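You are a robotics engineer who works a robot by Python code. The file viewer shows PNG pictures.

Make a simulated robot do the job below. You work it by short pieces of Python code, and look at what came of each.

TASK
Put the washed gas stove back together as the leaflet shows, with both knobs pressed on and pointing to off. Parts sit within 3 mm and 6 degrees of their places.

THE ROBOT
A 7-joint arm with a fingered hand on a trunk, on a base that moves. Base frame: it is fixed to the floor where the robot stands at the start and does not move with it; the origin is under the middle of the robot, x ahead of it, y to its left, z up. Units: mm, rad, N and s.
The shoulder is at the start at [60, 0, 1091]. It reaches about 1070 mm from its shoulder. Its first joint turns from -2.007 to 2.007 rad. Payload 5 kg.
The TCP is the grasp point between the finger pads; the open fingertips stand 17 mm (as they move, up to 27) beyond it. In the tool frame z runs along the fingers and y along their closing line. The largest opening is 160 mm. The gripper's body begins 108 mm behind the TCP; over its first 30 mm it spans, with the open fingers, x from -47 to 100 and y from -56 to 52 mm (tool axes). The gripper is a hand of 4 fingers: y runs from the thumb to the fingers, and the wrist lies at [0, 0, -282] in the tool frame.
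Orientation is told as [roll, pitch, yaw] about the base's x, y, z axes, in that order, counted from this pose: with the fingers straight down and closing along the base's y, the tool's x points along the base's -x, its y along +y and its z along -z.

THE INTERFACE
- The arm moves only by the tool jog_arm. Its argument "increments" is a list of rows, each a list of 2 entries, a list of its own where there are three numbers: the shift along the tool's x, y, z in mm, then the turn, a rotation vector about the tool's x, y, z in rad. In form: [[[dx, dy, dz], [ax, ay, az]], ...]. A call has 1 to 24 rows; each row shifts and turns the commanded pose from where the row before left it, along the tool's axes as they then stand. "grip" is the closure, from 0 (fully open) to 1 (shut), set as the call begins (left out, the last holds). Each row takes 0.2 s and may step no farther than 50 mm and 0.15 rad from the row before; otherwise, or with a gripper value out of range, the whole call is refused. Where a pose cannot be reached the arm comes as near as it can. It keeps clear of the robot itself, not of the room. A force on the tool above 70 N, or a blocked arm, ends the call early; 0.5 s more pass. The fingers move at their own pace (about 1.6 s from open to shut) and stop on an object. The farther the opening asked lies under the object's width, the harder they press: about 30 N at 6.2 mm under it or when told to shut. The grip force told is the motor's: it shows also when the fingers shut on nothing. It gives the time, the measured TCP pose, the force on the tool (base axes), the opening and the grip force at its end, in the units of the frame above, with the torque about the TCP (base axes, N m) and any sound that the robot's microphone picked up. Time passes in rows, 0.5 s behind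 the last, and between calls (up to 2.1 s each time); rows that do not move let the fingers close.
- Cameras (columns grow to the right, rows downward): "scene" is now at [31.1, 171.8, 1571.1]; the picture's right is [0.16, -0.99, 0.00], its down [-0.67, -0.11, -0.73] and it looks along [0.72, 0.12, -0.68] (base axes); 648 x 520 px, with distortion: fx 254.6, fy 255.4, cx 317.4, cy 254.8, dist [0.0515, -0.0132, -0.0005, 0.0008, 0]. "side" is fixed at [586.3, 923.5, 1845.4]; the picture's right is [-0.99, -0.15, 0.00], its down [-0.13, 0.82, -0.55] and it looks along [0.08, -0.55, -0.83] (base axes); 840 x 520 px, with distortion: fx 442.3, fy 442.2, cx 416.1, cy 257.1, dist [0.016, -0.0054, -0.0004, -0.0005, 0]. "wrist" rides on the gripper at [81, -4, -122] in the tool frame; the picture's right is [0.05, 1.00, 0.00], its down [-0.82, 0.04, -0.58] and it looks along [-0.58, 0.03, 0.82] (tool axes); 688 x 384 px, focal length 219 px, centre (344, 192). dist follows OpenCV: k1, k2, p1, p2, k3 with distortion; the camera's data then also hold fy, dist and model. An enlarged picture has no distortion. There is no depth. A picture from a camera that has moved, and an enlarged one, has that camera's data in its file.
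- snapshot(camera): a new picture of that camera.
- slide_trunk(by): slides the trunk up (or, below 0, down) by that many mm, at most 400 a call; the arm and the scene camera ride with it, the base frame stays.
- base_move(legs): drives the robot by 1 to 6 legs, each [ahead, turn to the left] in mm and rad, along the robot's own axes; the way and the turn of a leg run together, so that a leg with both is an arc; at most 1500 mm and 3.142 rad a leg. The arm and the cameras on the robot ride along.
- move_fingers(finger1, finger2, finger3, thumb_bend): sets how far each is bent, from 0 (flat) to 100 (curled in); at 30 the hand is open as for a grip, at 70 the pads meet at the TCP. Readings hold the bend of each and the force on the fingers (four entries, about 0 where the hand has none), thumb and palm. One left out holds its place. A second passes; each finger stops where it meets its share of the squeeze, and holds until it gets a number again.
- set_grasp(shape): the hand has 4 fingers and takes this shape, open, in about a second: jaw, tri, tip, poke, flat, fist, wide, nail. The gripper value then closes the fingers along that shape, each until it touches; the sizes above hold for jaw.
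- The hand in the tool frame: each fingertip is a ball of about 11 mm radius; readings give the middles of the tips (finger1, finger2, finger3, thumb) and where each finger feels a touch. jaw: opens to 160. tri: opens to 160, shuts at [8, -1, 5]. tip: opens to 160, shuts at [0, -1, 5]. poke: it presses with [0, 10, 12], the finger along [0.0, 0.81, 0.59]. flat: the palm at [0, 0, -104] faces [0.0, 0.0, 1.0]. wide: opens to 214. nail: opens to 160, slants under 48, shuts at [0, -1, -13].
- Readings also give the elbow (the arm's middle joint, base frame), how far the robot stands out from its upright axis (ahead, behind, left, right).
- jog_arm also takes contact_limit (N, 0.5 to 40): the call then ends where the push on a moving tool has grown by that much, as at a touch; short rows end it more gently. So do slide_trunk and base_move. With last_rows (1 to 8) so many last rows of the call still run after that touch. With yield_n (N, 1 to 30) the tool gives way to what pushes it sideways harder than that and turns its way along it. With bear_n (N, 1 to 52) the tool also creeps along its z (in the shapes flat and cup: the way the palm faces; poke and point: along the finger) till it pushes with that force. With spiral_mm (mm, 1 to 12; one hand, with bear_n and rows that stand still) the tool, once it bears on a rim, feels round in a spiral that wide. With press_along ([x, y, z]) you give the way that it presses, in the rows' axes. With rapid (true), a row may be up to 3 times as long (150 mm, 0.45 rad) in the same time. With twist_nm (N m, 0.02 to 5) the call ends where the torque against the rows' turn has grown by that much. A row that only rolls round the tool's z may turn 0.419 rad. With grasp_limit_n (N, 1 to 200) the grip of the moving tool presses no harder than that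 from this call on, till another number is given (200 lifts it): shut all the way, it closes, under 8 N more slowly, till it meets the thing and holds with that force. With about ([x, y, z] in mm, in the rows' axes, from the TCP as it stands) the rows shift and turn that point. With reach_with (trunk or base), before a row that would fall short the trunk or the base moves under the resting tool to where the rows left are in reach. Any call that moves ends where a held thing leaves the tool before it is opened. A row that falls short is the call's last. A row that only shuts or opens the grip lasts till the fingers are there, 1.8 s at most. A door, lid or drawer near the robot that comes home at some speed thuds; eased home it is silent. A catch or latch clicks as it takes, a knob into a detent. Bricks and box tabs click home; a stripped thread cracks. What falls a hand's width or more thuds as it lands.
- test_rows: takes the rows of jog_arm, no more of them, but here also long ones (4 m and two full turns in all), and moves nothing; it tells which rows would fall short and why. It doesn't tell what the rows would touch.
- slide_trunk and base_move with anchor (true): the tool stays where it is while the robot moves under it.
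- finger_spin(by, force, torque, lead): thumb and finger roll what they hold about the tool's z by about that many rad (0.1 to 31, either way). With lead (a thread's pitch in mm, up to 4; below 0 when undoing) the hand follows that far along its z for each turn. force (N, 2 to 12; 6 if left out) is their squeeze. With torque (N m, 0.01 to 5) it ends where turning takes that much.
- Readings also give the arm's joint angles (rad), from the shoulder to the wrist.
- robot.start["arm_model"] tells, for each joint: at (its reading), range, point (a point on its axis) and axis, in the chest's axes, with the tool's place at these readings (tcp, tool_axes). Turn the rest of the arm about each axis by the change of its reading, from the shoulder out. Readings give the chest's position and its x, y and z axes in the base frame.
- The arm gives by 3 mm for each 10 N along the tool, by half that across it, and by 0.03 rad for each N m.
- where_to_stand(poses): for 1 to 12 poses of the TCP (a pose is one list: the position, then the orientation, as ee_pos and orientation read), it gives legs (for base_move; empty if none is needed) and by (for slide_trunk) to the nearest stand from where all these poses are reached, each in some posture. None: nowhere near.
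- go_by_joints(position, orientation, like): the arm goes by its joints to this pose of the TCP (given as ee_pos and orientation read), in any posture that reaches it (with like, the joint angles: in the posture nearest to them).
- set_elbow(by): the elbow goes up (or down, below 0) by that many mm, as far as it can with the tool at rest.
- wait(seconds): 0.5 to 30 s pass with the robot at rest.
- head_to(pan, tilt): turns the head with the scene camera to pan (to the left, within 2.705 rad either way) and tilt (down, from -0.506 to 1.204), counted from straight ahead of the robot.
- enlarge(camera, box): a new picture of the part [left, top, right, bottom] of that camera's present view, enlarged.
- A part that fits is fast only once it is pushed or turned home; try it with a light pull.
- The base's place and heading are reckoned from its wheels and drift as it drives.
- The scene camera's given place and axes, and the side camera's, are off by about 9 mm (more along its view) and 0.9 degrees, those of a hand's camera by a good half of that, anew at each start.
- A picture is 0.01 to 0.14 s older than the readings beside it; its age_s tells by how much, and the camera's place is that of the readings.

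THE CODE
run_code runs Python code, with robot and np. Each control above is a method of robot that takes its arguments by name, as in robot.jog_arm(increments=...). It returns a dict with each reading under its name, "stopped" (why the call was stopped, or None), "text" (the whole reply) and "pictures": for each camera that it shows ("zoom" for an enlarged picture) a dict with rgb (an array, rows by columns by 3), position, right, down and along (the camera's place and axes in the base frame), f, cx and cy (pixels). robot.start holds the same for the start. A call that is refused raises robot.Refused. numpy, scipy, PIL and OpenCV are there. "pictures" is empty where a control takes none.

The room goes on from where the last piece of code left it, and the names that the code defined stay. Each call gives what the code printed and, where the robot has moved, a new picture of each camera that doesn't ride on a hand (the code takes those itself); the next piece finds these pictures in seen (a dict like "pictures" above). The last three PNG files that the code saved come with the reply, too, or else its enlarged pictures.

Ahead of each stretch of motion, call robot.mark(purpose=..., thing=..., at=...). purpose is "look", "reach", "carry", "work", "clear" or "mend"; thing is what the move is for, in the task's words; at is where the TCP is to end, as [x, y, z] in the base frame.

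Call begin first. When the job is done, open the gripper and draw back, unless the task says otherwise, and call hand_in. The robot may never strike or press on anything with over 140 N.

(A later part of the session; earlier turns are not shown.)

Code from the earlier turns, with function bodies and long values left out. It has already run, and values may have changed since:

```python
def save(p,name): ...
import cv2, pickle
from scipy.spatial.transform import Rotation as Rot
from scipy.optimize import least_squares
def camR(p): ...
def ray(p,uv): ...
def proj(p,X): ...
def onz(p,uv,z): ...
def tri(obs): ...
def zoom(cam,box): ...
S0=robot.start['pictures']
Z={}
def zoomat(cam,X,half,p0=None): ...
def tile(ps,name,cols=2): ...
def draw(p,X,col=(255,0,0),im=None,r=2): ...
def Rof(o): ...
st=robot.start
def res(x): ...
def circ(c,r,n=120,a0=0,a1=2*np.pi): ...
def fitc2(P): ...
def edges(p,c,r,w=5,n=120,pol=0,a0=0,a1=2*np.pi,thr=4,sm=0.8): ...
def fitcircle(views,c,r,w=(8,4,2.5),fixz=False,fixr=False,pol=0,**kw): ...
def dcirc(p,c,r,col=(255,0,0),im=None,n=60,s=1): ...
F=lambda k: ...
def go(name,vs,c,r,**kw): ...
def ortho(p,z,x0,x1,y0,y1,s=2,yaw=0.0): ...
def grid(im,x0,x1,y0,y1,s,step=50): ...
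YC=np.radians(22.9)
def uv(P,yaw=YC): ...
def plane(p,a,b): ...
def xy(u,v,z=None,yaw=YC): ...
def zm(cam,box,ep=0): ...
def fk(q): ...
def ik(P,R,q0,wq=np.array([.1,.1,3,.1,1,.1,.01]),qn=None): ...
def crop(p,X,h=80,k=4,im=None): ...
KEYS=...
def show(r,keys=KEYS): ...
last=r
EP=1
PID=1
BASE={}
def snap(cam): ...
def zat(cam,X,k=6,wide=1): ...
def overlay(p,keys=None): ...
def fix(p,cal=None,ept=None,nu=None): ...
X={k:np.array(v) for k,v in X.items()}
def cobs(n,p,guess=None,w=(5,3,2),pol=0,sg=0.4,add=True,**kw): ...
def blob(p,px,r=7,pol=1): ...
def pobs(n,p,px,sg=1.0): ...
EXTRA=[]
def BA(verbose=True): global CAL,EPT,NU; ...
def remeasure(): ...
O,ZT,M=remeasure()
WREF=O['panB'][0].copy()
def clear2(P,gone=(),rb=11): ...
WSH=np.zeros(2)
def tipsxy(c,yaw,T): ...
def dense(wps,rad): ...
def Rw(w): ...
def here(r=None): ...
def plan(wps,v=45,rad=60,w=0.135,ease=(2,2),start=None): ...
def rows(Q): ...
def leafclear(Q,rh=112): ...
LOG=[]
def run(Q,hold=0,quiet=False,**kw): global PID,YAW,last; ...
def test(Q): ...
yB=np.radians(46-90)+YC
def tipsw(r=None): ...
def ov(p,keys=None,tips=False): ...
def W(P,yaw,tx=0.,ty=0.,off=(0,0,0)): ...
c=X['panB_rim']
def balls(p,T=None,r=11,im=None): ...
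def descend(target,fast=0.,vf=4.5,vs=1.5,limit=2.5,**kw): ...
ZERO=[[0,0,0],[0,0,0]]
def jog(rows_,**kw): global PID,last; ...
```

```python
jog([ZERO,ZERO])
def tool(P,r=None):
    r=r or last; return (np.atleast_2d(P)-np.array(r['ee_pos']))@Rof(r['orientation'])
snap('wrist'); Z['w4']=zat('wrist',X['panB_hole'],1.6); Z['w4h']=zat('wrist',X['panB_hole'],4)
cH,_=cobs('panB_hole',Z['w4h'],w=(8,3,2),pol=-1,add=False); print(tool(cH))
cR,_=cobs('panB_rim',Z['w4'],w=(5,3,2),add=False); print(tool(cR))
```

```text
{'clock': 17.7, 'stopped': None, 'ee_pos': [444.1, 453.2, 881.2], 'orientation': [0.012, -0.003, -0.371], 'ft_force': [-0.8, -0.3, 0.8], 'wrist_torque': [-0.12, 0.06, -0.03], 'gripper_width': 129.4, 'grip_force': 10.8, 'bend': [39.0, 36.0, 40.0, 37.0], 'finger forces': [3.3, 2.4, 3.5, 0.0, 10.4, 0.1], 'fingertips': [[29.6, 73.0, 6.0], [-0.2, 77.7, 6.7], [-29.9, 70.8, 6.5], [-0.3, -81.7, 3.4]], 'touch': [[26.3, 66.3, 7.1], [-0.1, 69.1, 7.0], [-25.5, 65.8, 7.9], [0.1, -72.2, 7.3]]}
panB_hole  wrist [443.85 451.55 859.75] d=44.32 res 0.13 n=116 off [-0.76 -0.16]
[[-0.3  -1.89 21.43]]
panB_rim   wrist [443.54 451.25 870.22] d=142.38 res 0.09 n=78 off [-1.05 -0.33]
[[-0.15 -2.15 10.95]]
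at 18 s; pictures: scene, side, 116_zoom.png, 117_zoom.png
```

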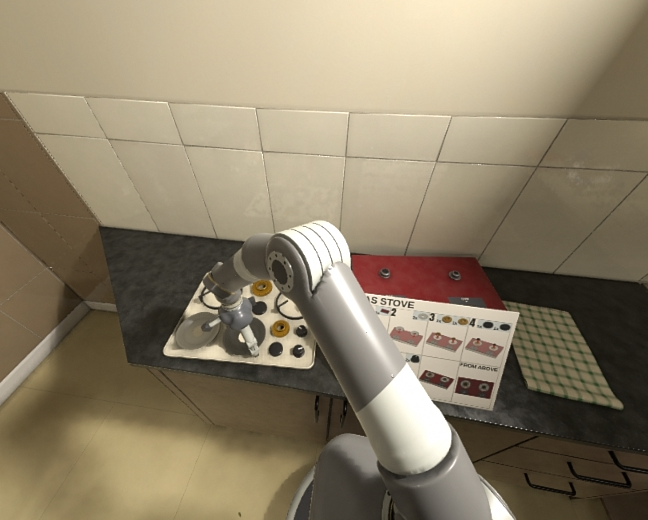

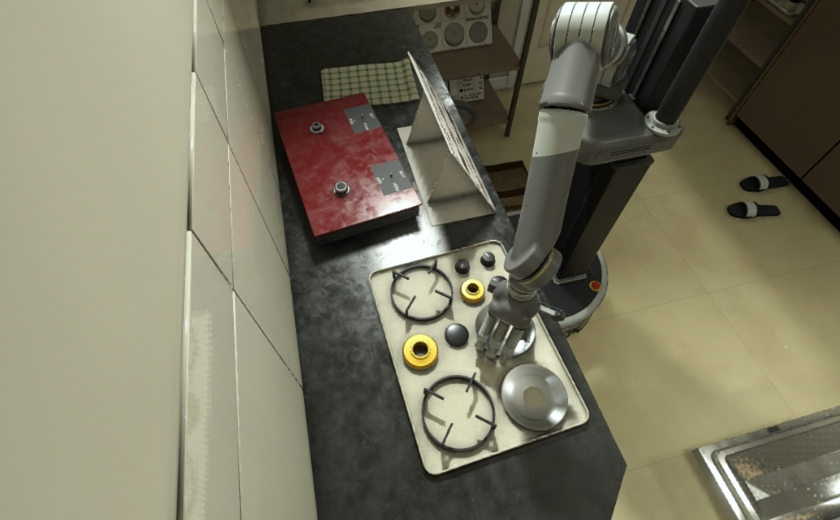

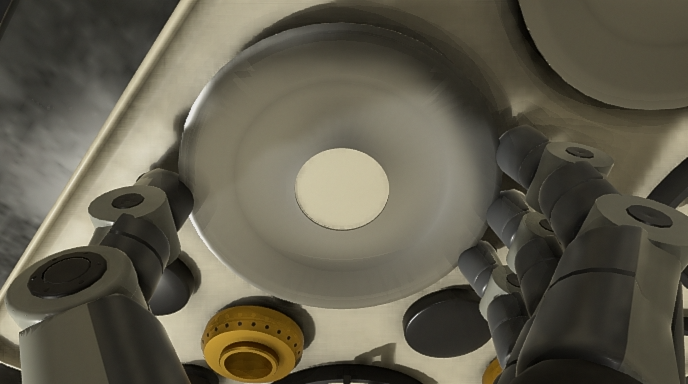

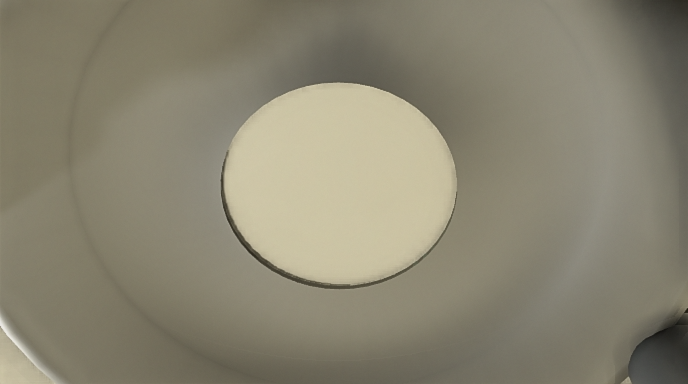

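```python
HELD1=np.array(last['ee_pos'])+Rof(last['orientation'])@np.array([0.2,-1.3,7.2])
X['held1']=HELD1.copy(); pobs('held1',Z['w4'],proj(fix(Z['w4']),cR)[0],0.6)
X['held1h']=HELD1-[0,0,10.4]; pobs('held1h',Z['w4h'],proj(fix(Z['w4h']),cH)[0],1.0)
EXTRA.append(lambda P,cal:np.r_[(P['held1']-HELD1)/[0.7,0.7,0.7],(P['held1'][2]-P['panB_rim'][2])/0.3,(P['held1h']-P['held1'])[:2]/0.2,(P['held1h'][2]-P['panB_hole'][2])/0.3])
BA(['panB_hole','panB_rim','seatR_top','seatL_top','held1','panA_rim','dotR','dotL'])
cH,_=cobs('panB_hole',Z['w4h'],w=(8,3,2),pol=-1,add=False); print(tool(cH))
cR,_=cobs('panB_rim',Z['w4'],w=(5,3,2),add=False); print(tool(cR))
```

```text
side [-5.47 -0.39 -1.63] [ 0.11 -0.18  0.04]
scene [2.81 1.2  5.16] [ 1.   -0.14 -0.14]
wrist [ 2.12  2.54 -6.93] [ 0.22 -0.19  0.25]
{0: (array([ 0.04, -4.5 ]), np.float64(0.22))} cost 32.9 273
dotL       [813.82  73.78 926.96] sd [0.97 1.17 1.  ] [0.2, 0.3, 0.2]
dotR       [ 950.31 -158.61  926.83] sd [1.31 1.67 1.09] [0.1, 0.2, 0.1, 0.2]
held1      [443.5  452.1  873.86] sd [0.68 0.67 0.69] [0.4]
panA_rim   [373.6  603.08 873.77] sd [1.05 1.02 0.79] [0.2, 0.1, 0.2]
panB_hole  [444.42 452.44 863.47] sd [0.97 0.87 0.78] [0.2, 0.2, 0.2, 0.2, 0.2]
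panB_rim   [444.35 452.27 873.87] sd [0.97 0.87 0.75] [0.0, 0.4, 0.4, 0.2, 0.2, 0.3]
seatL_top  [917.01 134.6  945.83] sd [0.85 1.25 1.1 ] [0.2, 0.3, 0.2, 0.2]
seatR_top  [1053.45  -97.8   945.77] sd [1.21 1.72 1.19] [0.1, 0.2, 0.1, 0.2]
panB_hole  wrist [443.65 452.25 863.47] d=44.27 res 0.13 n=116 off [-0.77 -0.19]
[[ 0.13 -1.26 17.71]]
panB_rim   wrist [443.38 451.94 873.87] d=142.29 res 0.09 n=78 off [-0.97 -0.33]
[[ 0.23 -1.52  7.31]]
at 18 s; pictures: none, as the robot has not moved
```

```python
OFF=np.array([0.15,-1.3,17.7]); TX=-0.012
h=here(); sR=X['seatR_top']; sL=X['seatL_top']
def up(dz,h=None):
    h=(here() if h is None else h).copy(); h[2]+=dz; return h
wps=[up(95),W(xy(830,60,990),yB,TX,0,OFF),W(xy(880,-250,995),yB,TX,0,OFF),W([sR[0],sR[1],988],yB,TX,0,OFF),W([sR[0],sR[1],958],yB,TX,0,OFF)]
Q=plan(wps,v=42,rad=[60,150,100,30],ease=(3,3)); test(Q)
print(robot.test_rows(increments=rows(np.array([h,wps[-1],W([sR[0],sR[1],922],yB,TX,0,OFF)])))['text'])
print(np.c_[uv(Q[:,:3])].round(0).tolist())
```

```text
26 rows; leaflet clearance 110.0 | every row is in reach
every row is in reach
fingertips at the last pose, as now bent (base frame): [[1054.0, -17.0, 932.0], [1084.0, -23.0, 931.0], [1109.0, -41.0, 932.0], [1027.0, -172.0, 931.0]]
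[[585.0, 245.0, 881.0], [585.0, 245.0, 892.0], [585.0, 245.0, 912.0], [589.0, 242.0, 943.0], [610.0, 227.0, 974.0], [642.0, 202.0, 983.0], [675.0, 178.0, 988.0], [708.0, 153.0, 992.0], [740.0, 126.0, 996.0], [770.0, 97.0, 1000.0], [795.0, 64.0, 1003.0], [817.0, 29.0, 1006.0], [834.0, -9.0, 1008.0], [847.0, -49.0, 1009.0], [855.0, -90.0, 1010.0], [862.0, -131.0, 1011.0], [868.0, -172.0, 1011.0], [875.0, -213.0, 1012.0], [883.0, -254.0, 1012.0], [891.0, -295.0, 1011.0], [899.0, -336.0, 1010.0], [907.0, -376.0, 1009.0], [916.0, -417.0, 1008.0], [925.0, -458.0, 1007.0], [931.0, -488.0, 1003.0], [933.0, -499.0, 986.0], [933.0, -499.0, 976.0]]
at 18 s; pictures: scene, side
```

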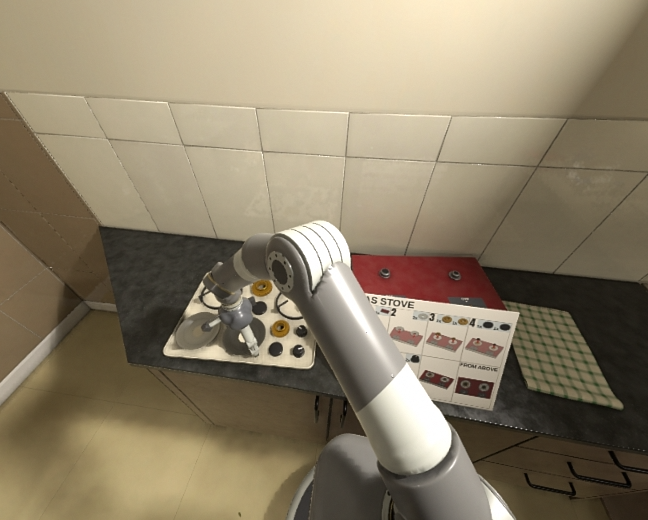

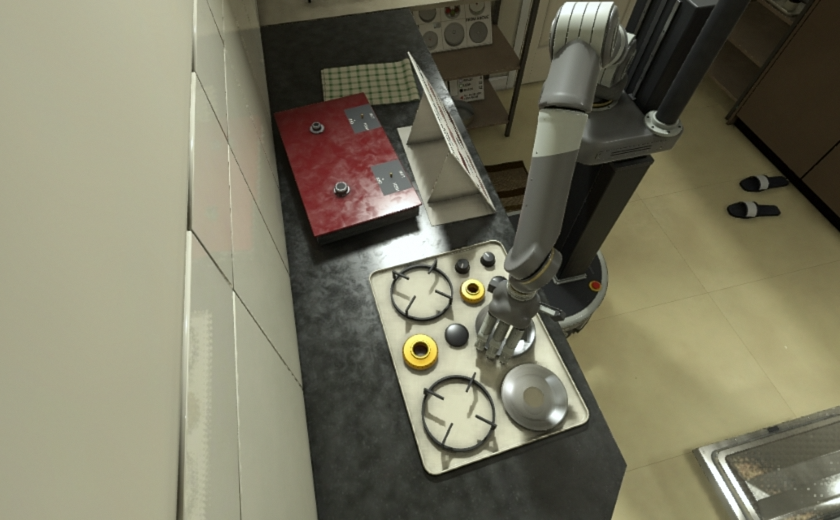

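```python
Q=plan(wps,v=46,rad=[60,150,100,30],ease=(3,3)); print(len(Q)-1)
robot.mark(purpose='carry',thing='drip pan',at=[1053,-97,945])
run(Q,hold=0)
print(last['touch'] if 'touch' in last else None)
snap('wrist'); Z['w5']=zat('wrist',X['seatR_top'],1.6); Z['w5h']=zat('wrist',X['seatR_top']+[0,0,0],3.5)
tile([ov(Z['w5']),ov(Z['w5h'])],'a.png')
```

```text
24
{'clock': 23.0, 'stopped': None, 'ee_pos': [1055.6, -97.3, 973.2], 'orientation': [0.019, 0.001, -0.369], 'ft_force': [-0.5, 0.1, -0.4], 'wrist_torque': [-0.01, -0.01, 0.0], 'gripper_width': 128.8, 'grip_force': 10.1, 'bend': [39.0, 36.0, 40.0, 37.0], 'finger forces': [3.7, 2.9, 3.8, 0.0, 9.5, 0.0], 'fingertips': [[29.6, 73.0, 6.0], [-0.2, 77.7, 6.7], [-30.2, 70.6, 7.4], [0.1, -79.6, 4.4]], 'joint angles': [0.384, 1.211, 0.154, 0.614, -0.592, 1.564, -1.562], 'elbow': [665.9, -139.0, 1313.7], 'robot x, y, heading': [229.5, -170.4, 0.399], 'chest position': [233.3, -171.9, 1213.2]}
err [ 1.62 -0.46 -2.51] [-0.7  6.9 -1.6] mrad
[[26.3, 65.9, 6.7], [-0.3, 69.1, 6.9], [-27.3, 63.8, 7.4], [0.1, -70.1, 6.8]]
at 23 s; pictures: scene, side, a.png
```

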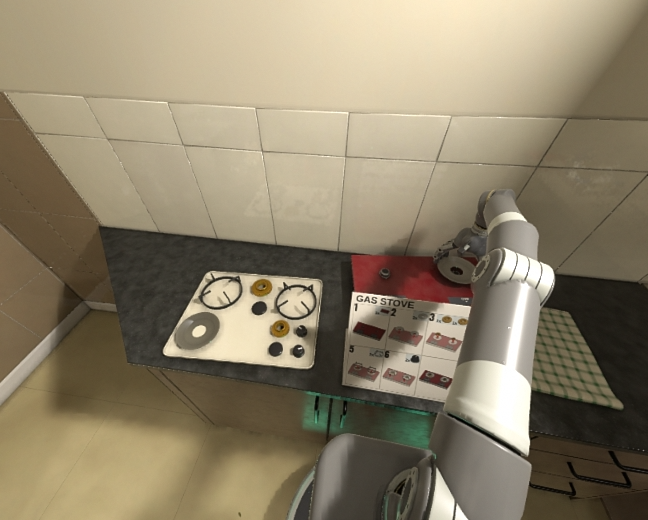

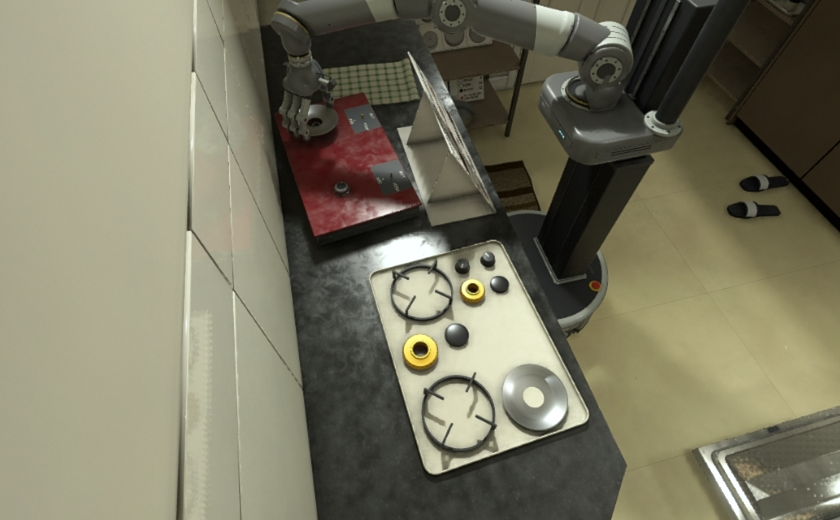

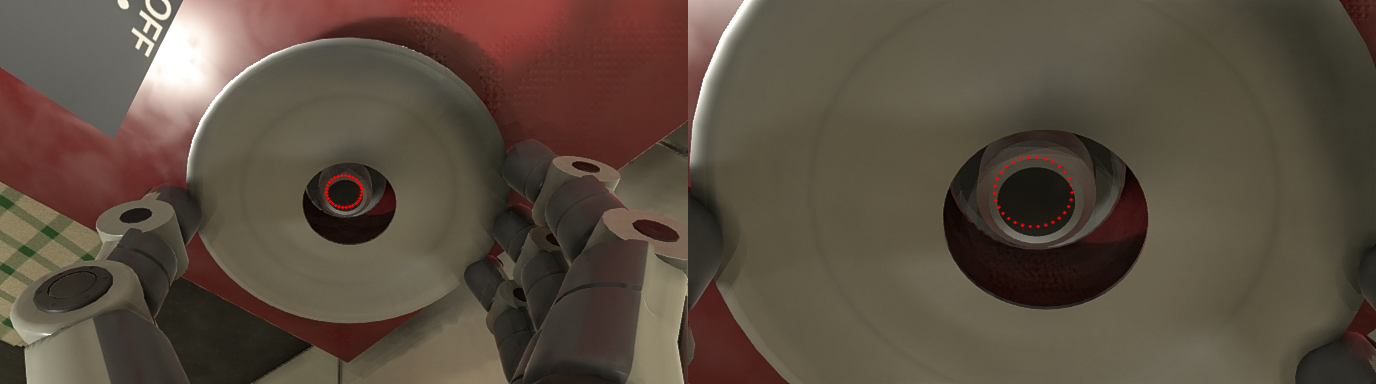

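```python
def snap(cam):
    global last
    r=robot.snapshot(camera=cam); p=r['pictures'][cam]; p.update(cam=cam,ep=EP,pid=PID); BASE[cam]=p
    if 'ee_pos' in r and 'orientation' in r: last={**last,**{k:v for k,v in r.items() if k!='pictures'}}
    return p
r=robot.snapshot(camera='wrist'); print(r['text']); print(r['pictures']['wrist']['position'],Z['w5h']['position'])
p=S0['wrist']; Rt=Rof(st['orientation']); print((p['position']-np.array(st['ee_pos']))@Rt, camR(p)@Rt)
p=Z['w4']; rr=LOG[-2]; print((p['position']-np.array(rr['ee_pos']))@Rof(rr['orientation']), (camR(p)@Rof(rr['orientation'])).round(4).tolist())
p=Z['w5h']; rr=LOG[-1]; print((p['position']-np.array(rr['ee_pos']))@Rof(rr['orientation']), (camR(p)@Rof(rr['orientation'])).round(4).tolist())
```

```text
taken
[ 978.7  -72.  1096.2] [ 978.7  -72.  1096.2]
[  79.5   -3.5 -122.6] [[ 0.05  1.    0.  ]
 [-0.81  0.04 -0.58]
 [-0.58  0.03  0.82]]
[  81.1    -4.26 -122.4 ] [[0.0493, 0.9988, -0.0011], [-0.8157, 0.0397, -0.5771], [-0.5763, 0.0293, 0.8167]]
[  80.97   -1.8  -122.98] [[0.0514, 0.9987, 0.0002], [-0.814, 0.042, -0.5793], [-0.5786, 0.0296, 0.8151]]
at 23 s; pictures: none, as the robot has not moved
```

```python
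CP=np.array([81,-3.8,-122.4]); U_,_,V_=np.linalg.svd(np.array([[0.0503,0.9987,-0.0004],[-0.8148,0.041,-0.578],[-0.5776,0.0293,0.8158]])); CR=U_@V_
def toolpose(p):
    Rt=camR(p).T@CR; return np.array(p['position'])-Rt@CP,Rt
def intool(p,P):
    o,Rt=toolpose(p); return (np.atleast_2d(P)-o)@Rt
def xform(q,c,tilt):
    """camera as seen from a part's frame: origin c, z leaned by tilt"""
    Rp=Rot.from_rotvec([tilt[0],tilt[1],0]).as_matrix(); q=dict(q)
    q['position']=(np.array(q['position'])-c)@Rp; q['right'],q['down'],q['along']=camR(q)@Rp; return q
def fitpart(views,c,rings,w=(8,4,2),sz=3,st=0.03,tilt=(0,0),sxy=50):
    """rings: (radius, dz, pol, a0, a1, view indices or None)"""
    x=np.r_[c,tilt]; x0=x.copy()
    for ww in w:
        E=[]
        for j,q in enumerate(views):
            qq=xform(q,x[:3],x[3:])
            for g in rings:
                r_,dz,pol=g[:3]; a0,a1=(g[3],g[4]) if len(g)>3 else (0,2*np.pi)
                if len(g)>5 and j not in g[5]: continue
                e=edges(qq,[0,0,dz],r_,ww,pol=pol,a0=a0,a1=a1,n=90)
                if len(e): E.append((q,e,r_,dz))
        def f(y):
            return np.concatenate([np.linalg.norm(onz(xform(q,y[:3],y[3:]),e,dz)[:,:2],axis=1)-r_ for q,e,r_,dz in E]+[0.5*(y-x0)/[sxy,sxy,sz,st,st]])
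        s=least_squares(f,x,loss='cauchy',f_scale=0.25,x_scale=[1,1,1,.01,.01]); x=s.x
    return x[:3],x[3:],round(float(np.median(np.abs(s.fun))),2)
def dpart(q,c,tilt,rings,im=None,col=(255,0,0)):
    qq=xform(q,c,tilt)
    for g in rings: im=dcirc(qq,[0,0,g[1]],g[0],col,im,n=40)
    return im
PAN=[(22.13,0,0),(71.15,10.4,0)]
p=Z['w5']; o,Rt=toolpose(p)
c,t,e=fitpart([F('w5'),F('w5h')],o+Rt@OFF,[(22.13,0,0,0,2*np.pi,[1]),(71.15,10.4,0,0,2*np.pi,[0])]); print(c,t*1000,e,'tool',intool(p,c))
cs,_=cobs('seatR_top',Z['w5h'],(347,201),pol=1,w=(4,3,2),sg=0.7)
print('seat-pan',cs-c,'tcp',o,last['ee_pos'])
tile([dpart(F('w5'),c,t,PAN),dcirc(F('w5h'),cs,8.8,(0,255,0),dpart(F('w5h'),c,t,PAN))],'a.png')
```

```text
[1056.46  -95.9   956.48] [9.49 6.24] 0.07 tool [[-0.1  -0.73 17.43]]
seatR_top  wrist [1056.07  -98.01  945.77] d=17.93 res 0.01 n=120 off [ 2.62 -0.21]
seat-pan [ -0.39  -2.11 -10.71] tcp [1056.51  -95.49  973.92] [1055.6, -97.3, 973.2]
at 23 s; pictures: a.png
```

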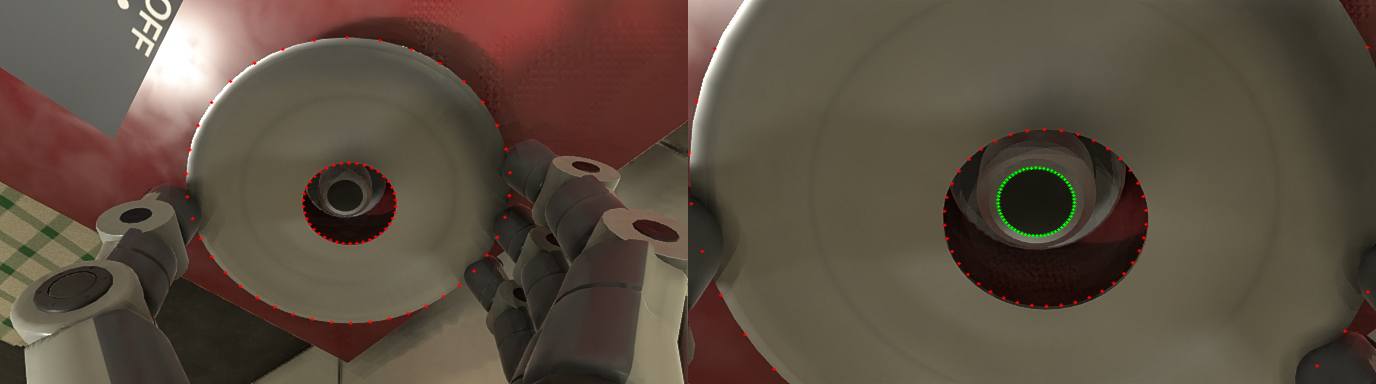

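```python
def rel(d,rot=(0,0,0),n=None,v=8,about=None,hold=1,**kw):
    """shift by d and turn by rot (base axes), about the tool point `about`"""
    Rt=Rof(last['orientation']); d=np.array(d,float); rot=np.array(rot,float)
    if about is not None:
        a=Rt@np.array(about,float); d=d+a-Rot.from_rotvec(rot).as_matrix()@a
    n=n or max(1,int(np.ceil(np.linalg.norm(d)/v)))
    R=[]
    for i in range(n):
        R.append([(Rt.T@d/n).round(3).tolist(),(Rt.T@rot/n).round(5).tolist()]); Rt=Rot.from_rotvec(rot/n).as_matrix()@Rt
    return jog(R+[ZERO]*hold,**kw)
rel([-1.2,-1.9,-19],[-0.008,-0.004,0],about=OFF,v=5,contact_limit=3)
def lookpan(seat,rtop):
    snap('wrist'); o,Rt=toolpose(BASE['wrist']); g=o+Rt@OFF
    a=zat('wrist',g,1.6); b=zat('wrist',g,3.5)
    c,t,e=fitpart([fix(a),fix(b)],g,[(22.13,0,0,0,2*np.pi,[1]),(71.15,10.4,0,0,2*np.pi,[0])]); print('pan',c,t*1000,e,'tool',intool(a,c),'tcp',o)
    return a,b,c,t
a,b,c,t=lookpan('seatR_top',8.8)
Z['side5']=zm('side',[270,88,410,175],1)
tile([dpart(fix(a),c,t,PAN),dcirc(fix(b),cs,8.8,(0,255,0),dpart(fix(b),c,t,PAN)),Z['side5']],'a.png')
```

```text
{'clock': 24.2, 'stopped': None, 'ee_pos': [1054.9, -98.6, 954.4], 'orientation': [0.014, -0.007, -0.368], 'ft_force': [0.7, -0.5, -0.4], 'wrist_torque': [0.0, 0.0, 0.01], 'gripper_width': 128.8, 'grip_force': 9.4, 'bend': [39.0, 36.0, 40.0, 37.0], 'finger forces': [3.7, 2.8, 3.8, 0.0, 9.6, 0.0], 'fingertips': [[29.6, 73.0, 6.0], [-0.2, 77.7, 6.7], [-30.2, 70.6, 7.4], [0.1, -79.6, 4.4]], 'touch': [[26.4, 66.1, 6.6], [-0.6, 69.1, 6.8], [-26.8, 64.2, 7.6], [0.7, -70.3, 5.5]]}
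pan [1054.25  -98.29  936.82] [1.06 3.2 ] 0.08 tool [[-0.06 -0.73 17.34]] tcp [1054.26  -97.72  954.16]
at 24 s; pictures: scene, side, a.png
```

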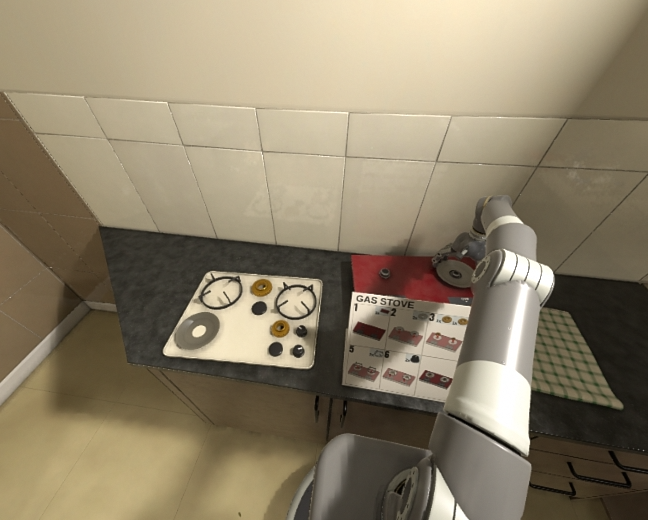

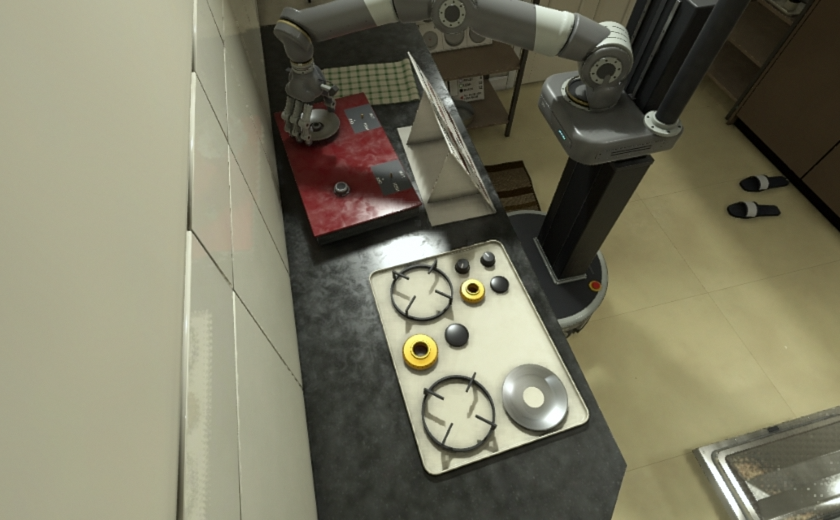

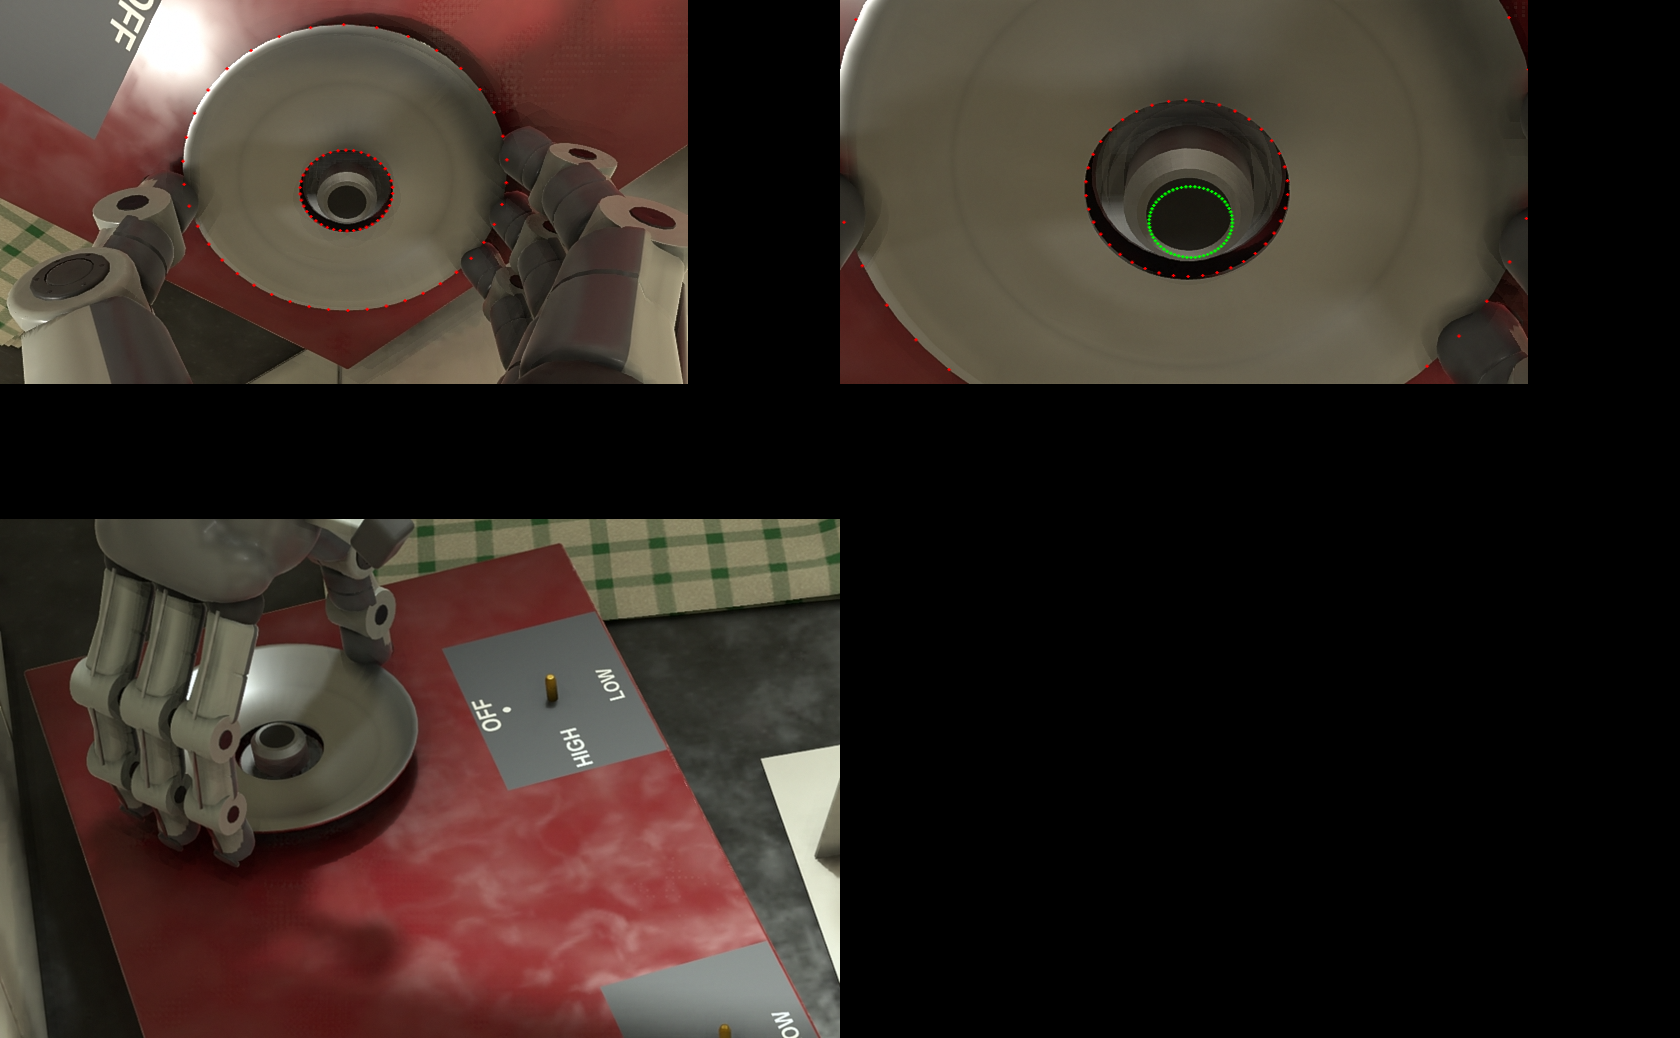

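```python
cs,_=cobs('seatR_top',b,(349,214),pol=1,w=(4,3,2),sg=0.7); print('wrist: seat-pan',cs-c)
c2,r2,e2,_=fitcircle([fix(b)],cs,8.8,fixr=True,pol=1,w=(2,)); print('by size',c2-c,e2)
snap('scene'); Z['s5']=zat('scene',X['seatR_top'])
vs=[F('side5'),F('s5')]
cS,rS,eS,_=fitcircle(vs,X['seatR_top'],8.8,pol=1,w=(2,1.5)); print('seat',cS,rS,eS)
cP,tP,eP=fitpart(vs,c+X['seatR_top']*[1,1,0]-cs*[1,1,0],[(22.4,0,1),(72,10.4,0)],w=(5,3,2),st=0.005); print('pan',cP,tP,eP,'seat-pan',cS-cP)
tile([crop(dict(vs[0],rgb=dpart(vs[0],cP,tP,PAN)),cP,160,2),crop(dict(vs[1],rgb=dpart(vs[1],cP,tP,PAN)),cP,160,2)],'a.png')
```

```text
seatR_top  wrist [1054.13  -97.77  945.77] d=17.81 res 0.01 n=120 off [0.68 0.03]
wrist: seat-pan [-0.12  0.51  8.96]
by size [-1.06  0.84 10.59] 0.011859109286177727
seat [1053.41  -97.49  946.11] 8.860964932721652 0.11533782835340567
pan [1054.29  -98.26  936.42] [ 0.   -0.01] 0.21 seat-pan [-0.88  0.76  9.69]
at 24 s; pictures: a.png
```

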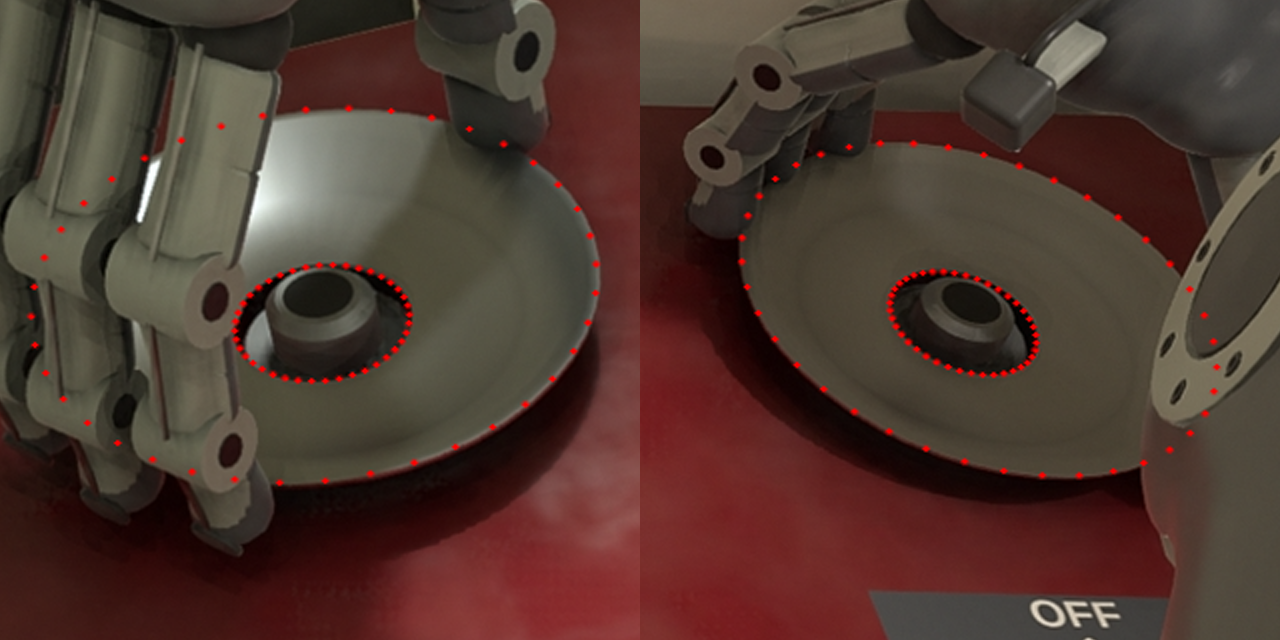

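```python
def relrows(segs):
    Rt=Rof(last['orientation']); R=[]
    for d,n in segs: R+=[[(Rt.T@np.array(d,float)/n).round(3).tolist(),[0,0,0]]]*n
    return R
jog(relrows([([-0.8,0.75,-2],1),([0,0,-10.5],7)]),contact_limit=3)
a,b,c,t=lookpan('seatR_top',8.8)
Z['side5']=zm('side',[270,88,410,175],1)
cs,_=cobs('seatR_top',b,pol=1,w=(7,3,2),add=False); print(cs-c)
tile([dpart(fix(a),c,t,PAN),b,Z['side5']],'a.png')
```

```text
{'clock': 26.3, 'stopped': "stopped in row 8: the force on the tool changed by as much as was asked; the commanded pose now lies on the row's line, as far along as the tool got", 'ee_pos': [1054.8, -98.4, 944.8], 'orientation': [0.01, -0.007, -0.369], 'ft_force': [0.1, 0.4, 1.1], 'wrist_torque': [-0.06, 0.01, -0.01], 'gripper_width': 128.8, 'grip_force': 9.5, 'bend': [39.0, 36.0, 40.0, 37.0], 'finger forces': [3.8, 3.0, 3.8, 0.0, 10.5, 0.0], 'fingertips': [[29.6, 73.0, 6.0], [-0.2, 77.7, 6.7], [-30.2, 70.6, 7.4], [0.1, -79.6, 4.4]], 'touch': [[26.4, 65.7, 7.0], [-0.3, 68.6, 6.7], [-27.0, 64.4, 6.7], [1.7, -71.2, 6.5]]}
pan [1054.7   -97.68  928.21] [-0.21  6.46] 0.07 tool [[-0.03 -0.71 17.2 ]] tcp [1054.76  -97.17  945.42]
seatR_top  wrist [1055.25  -97.78  945.77] d=17.79 res 0.01 n=120 off [1.8  0.02]
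[ 0.55 -0.1  17.56]
at 26 s; pictures: scene, side, a.png
```

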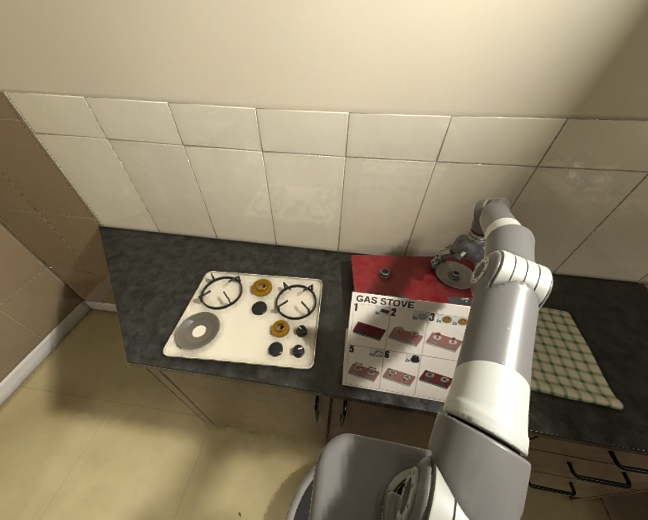

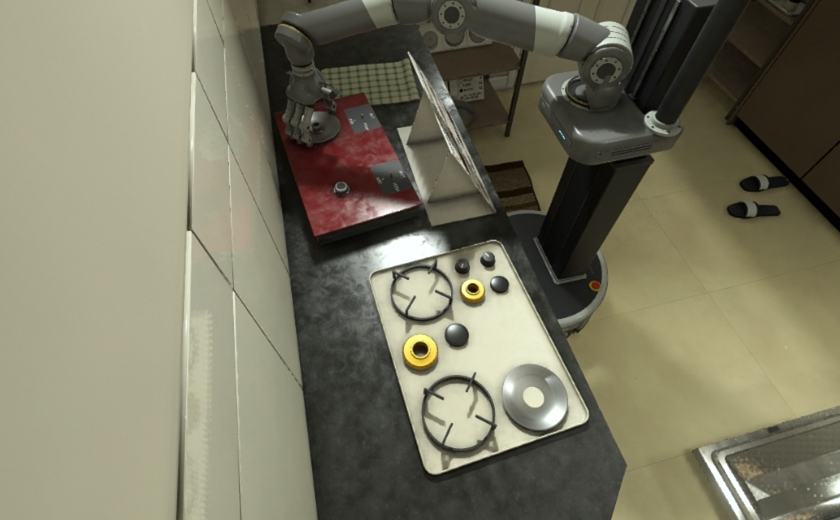

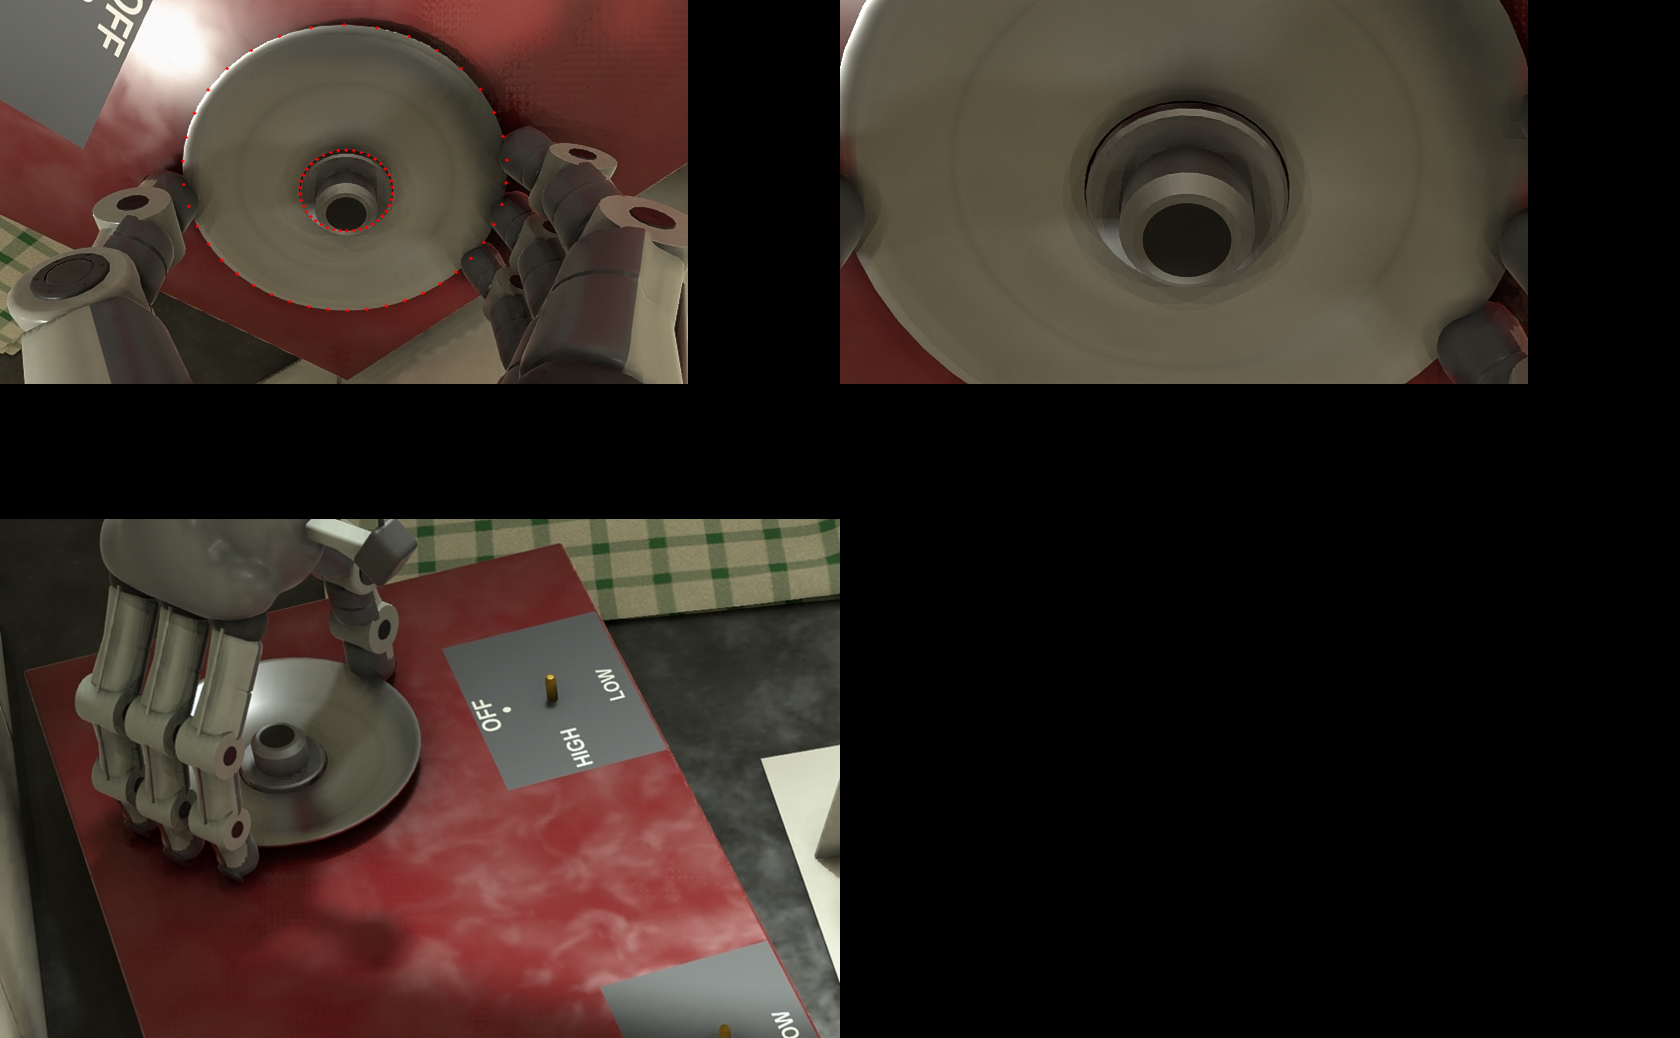

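```python
def refresh():
    global O,ZT,M,WSH
    O,ZT,M=remeasure(); WSH=O['panB'][0]-WREF
refresh(); GONE=['panB']
for ph in range(-48,-38,2): print('panA',ph,clear2(tipsxy(O['panA'][0],np.radians(ph-90)+YC,[[30,84.5],[0,84.5],[-30,84.5],[0,-85]]),GONE+['panA']))
yA=np.radians(-43.5-90)+YC
cA=X['panA_rim']
wps=[up(65),W(xy(850,-200,1015),yB-0.45),W(xy(745,70,1005),yB-0.95),W([cA[0],cA[1],975],yA,TX),W([cA[0],cA[1],925],yA,TX,0,(0,-0.5,7))]
Q=plan(wps,v=49.5,rad=[40,150,150,50],ease=(1,2)); test(Q)
robot.mark(purpose='clear',thing='drip pan',at=up(60)[:3].round().tolist())
jog([ZERO],grip=0.02)
robot.mark(purpose='reach',thing='drip pan',at=[374,603,881])
Q=plan(wps,v=49.5,rad=[40,150,150,50],ease=(1,2)); run(Q)
snap('wrist'); Z['w6']=zat('wrist',X['panA_hole'],1.6); Z['w6h']=zat('wrist',X['panA_hole'],4)
Z['side6']=zm('side',[270,88,410,175],1)
tile([balls(Z['w6'],im=ov(Z['w6'])),ov(Z['w6h']),Z['side6']],'a.png')
```

```text
panA -48 [('grA', 8.0), ('grA', 36.3), ('grA', 65.3), ('wall0', 0.9)]
panA -46 [('grA', 5.7), ('grA', 33.5), ('grA', 62.2), ('wall0', 2.8)]
panA -44 [('grA', 3.6), ('grA', 30.8), ('grA', 59.0), ('wall0', 4.8)]
panA -42 [('grA', 1.5), ('grA', 28.0), ('grA', 55.9), ('wall0', 6.9)]
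panA -40 [('grA', -0.3), ('grA', 25.4), ('grA', 52.8), ('wall0', 9.0)]
23 rows; leaflet clearance 58.4 | every row is in reach
{'clock': 27.8, 'stopped': None, 'ee_pos': [1054.8, -98.7, 944.9], 'orientation': [0.01, -0.007, -0.369], 'ft_force': [0.8, -0.3, 0.6], 'wrist_torque': [-0.1, 0.03, 0.0], 'gripper_width': 157.5, 'grip_force': 0.0, 'bend': [31.0, 31.0, 31.0, 30.0], 'finger forces': [0.0, 0.0, 0.0, 0.0, 0.9, 0.0], 'fingertips': [[29.9, 88.5, 5.7], [-0.6, 89.2, 6.2], [-29.5, 89.0, 7.7], [-0.3, -92.6, 4.1]], 'touch': [None, None, None, [-1.2, -91.9, 16.6]]}
{'clock': 32.8, 'stopped': None, 'ee_pos': [369.4, 603.7, 934.3], 'orientation': [0.015, -0.002, -1.922], 'ft_force': [0.8, -1.1, 0.3], 'wrist_torque': [0.0, -0.02, -0.01], 'gripper_width': 156.4, 'grip_force': 0.1, 'bend': [31.0, 31.0, 31.0, 31.0], 'finger forces': [0.1, 0.0, 0.1, 0.0, 0.0, 0.0], 'fingertips': [[29.9, 88.5, 5.7], [-0.6, 89.2, 6.2], [-29.5, 89.0, 7.7], [-0.5, -91.0, 3.3]], 'joint angles': [-1.105, 1.204, -0.106, 0.726, -0.325, 1.445, 1.372], 'elbow': [315.0, 229.6, 1315.7], 'robot x, y, heading': [229.5, -170.4, 0.399], 'chest position': [233.0, -171.5, 1213.2]}
err [-4.59  0.77  2.29] [ 8.3 -2.8 -2.2] mrad
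at 33 s; pictures: scene, side, a.png
```

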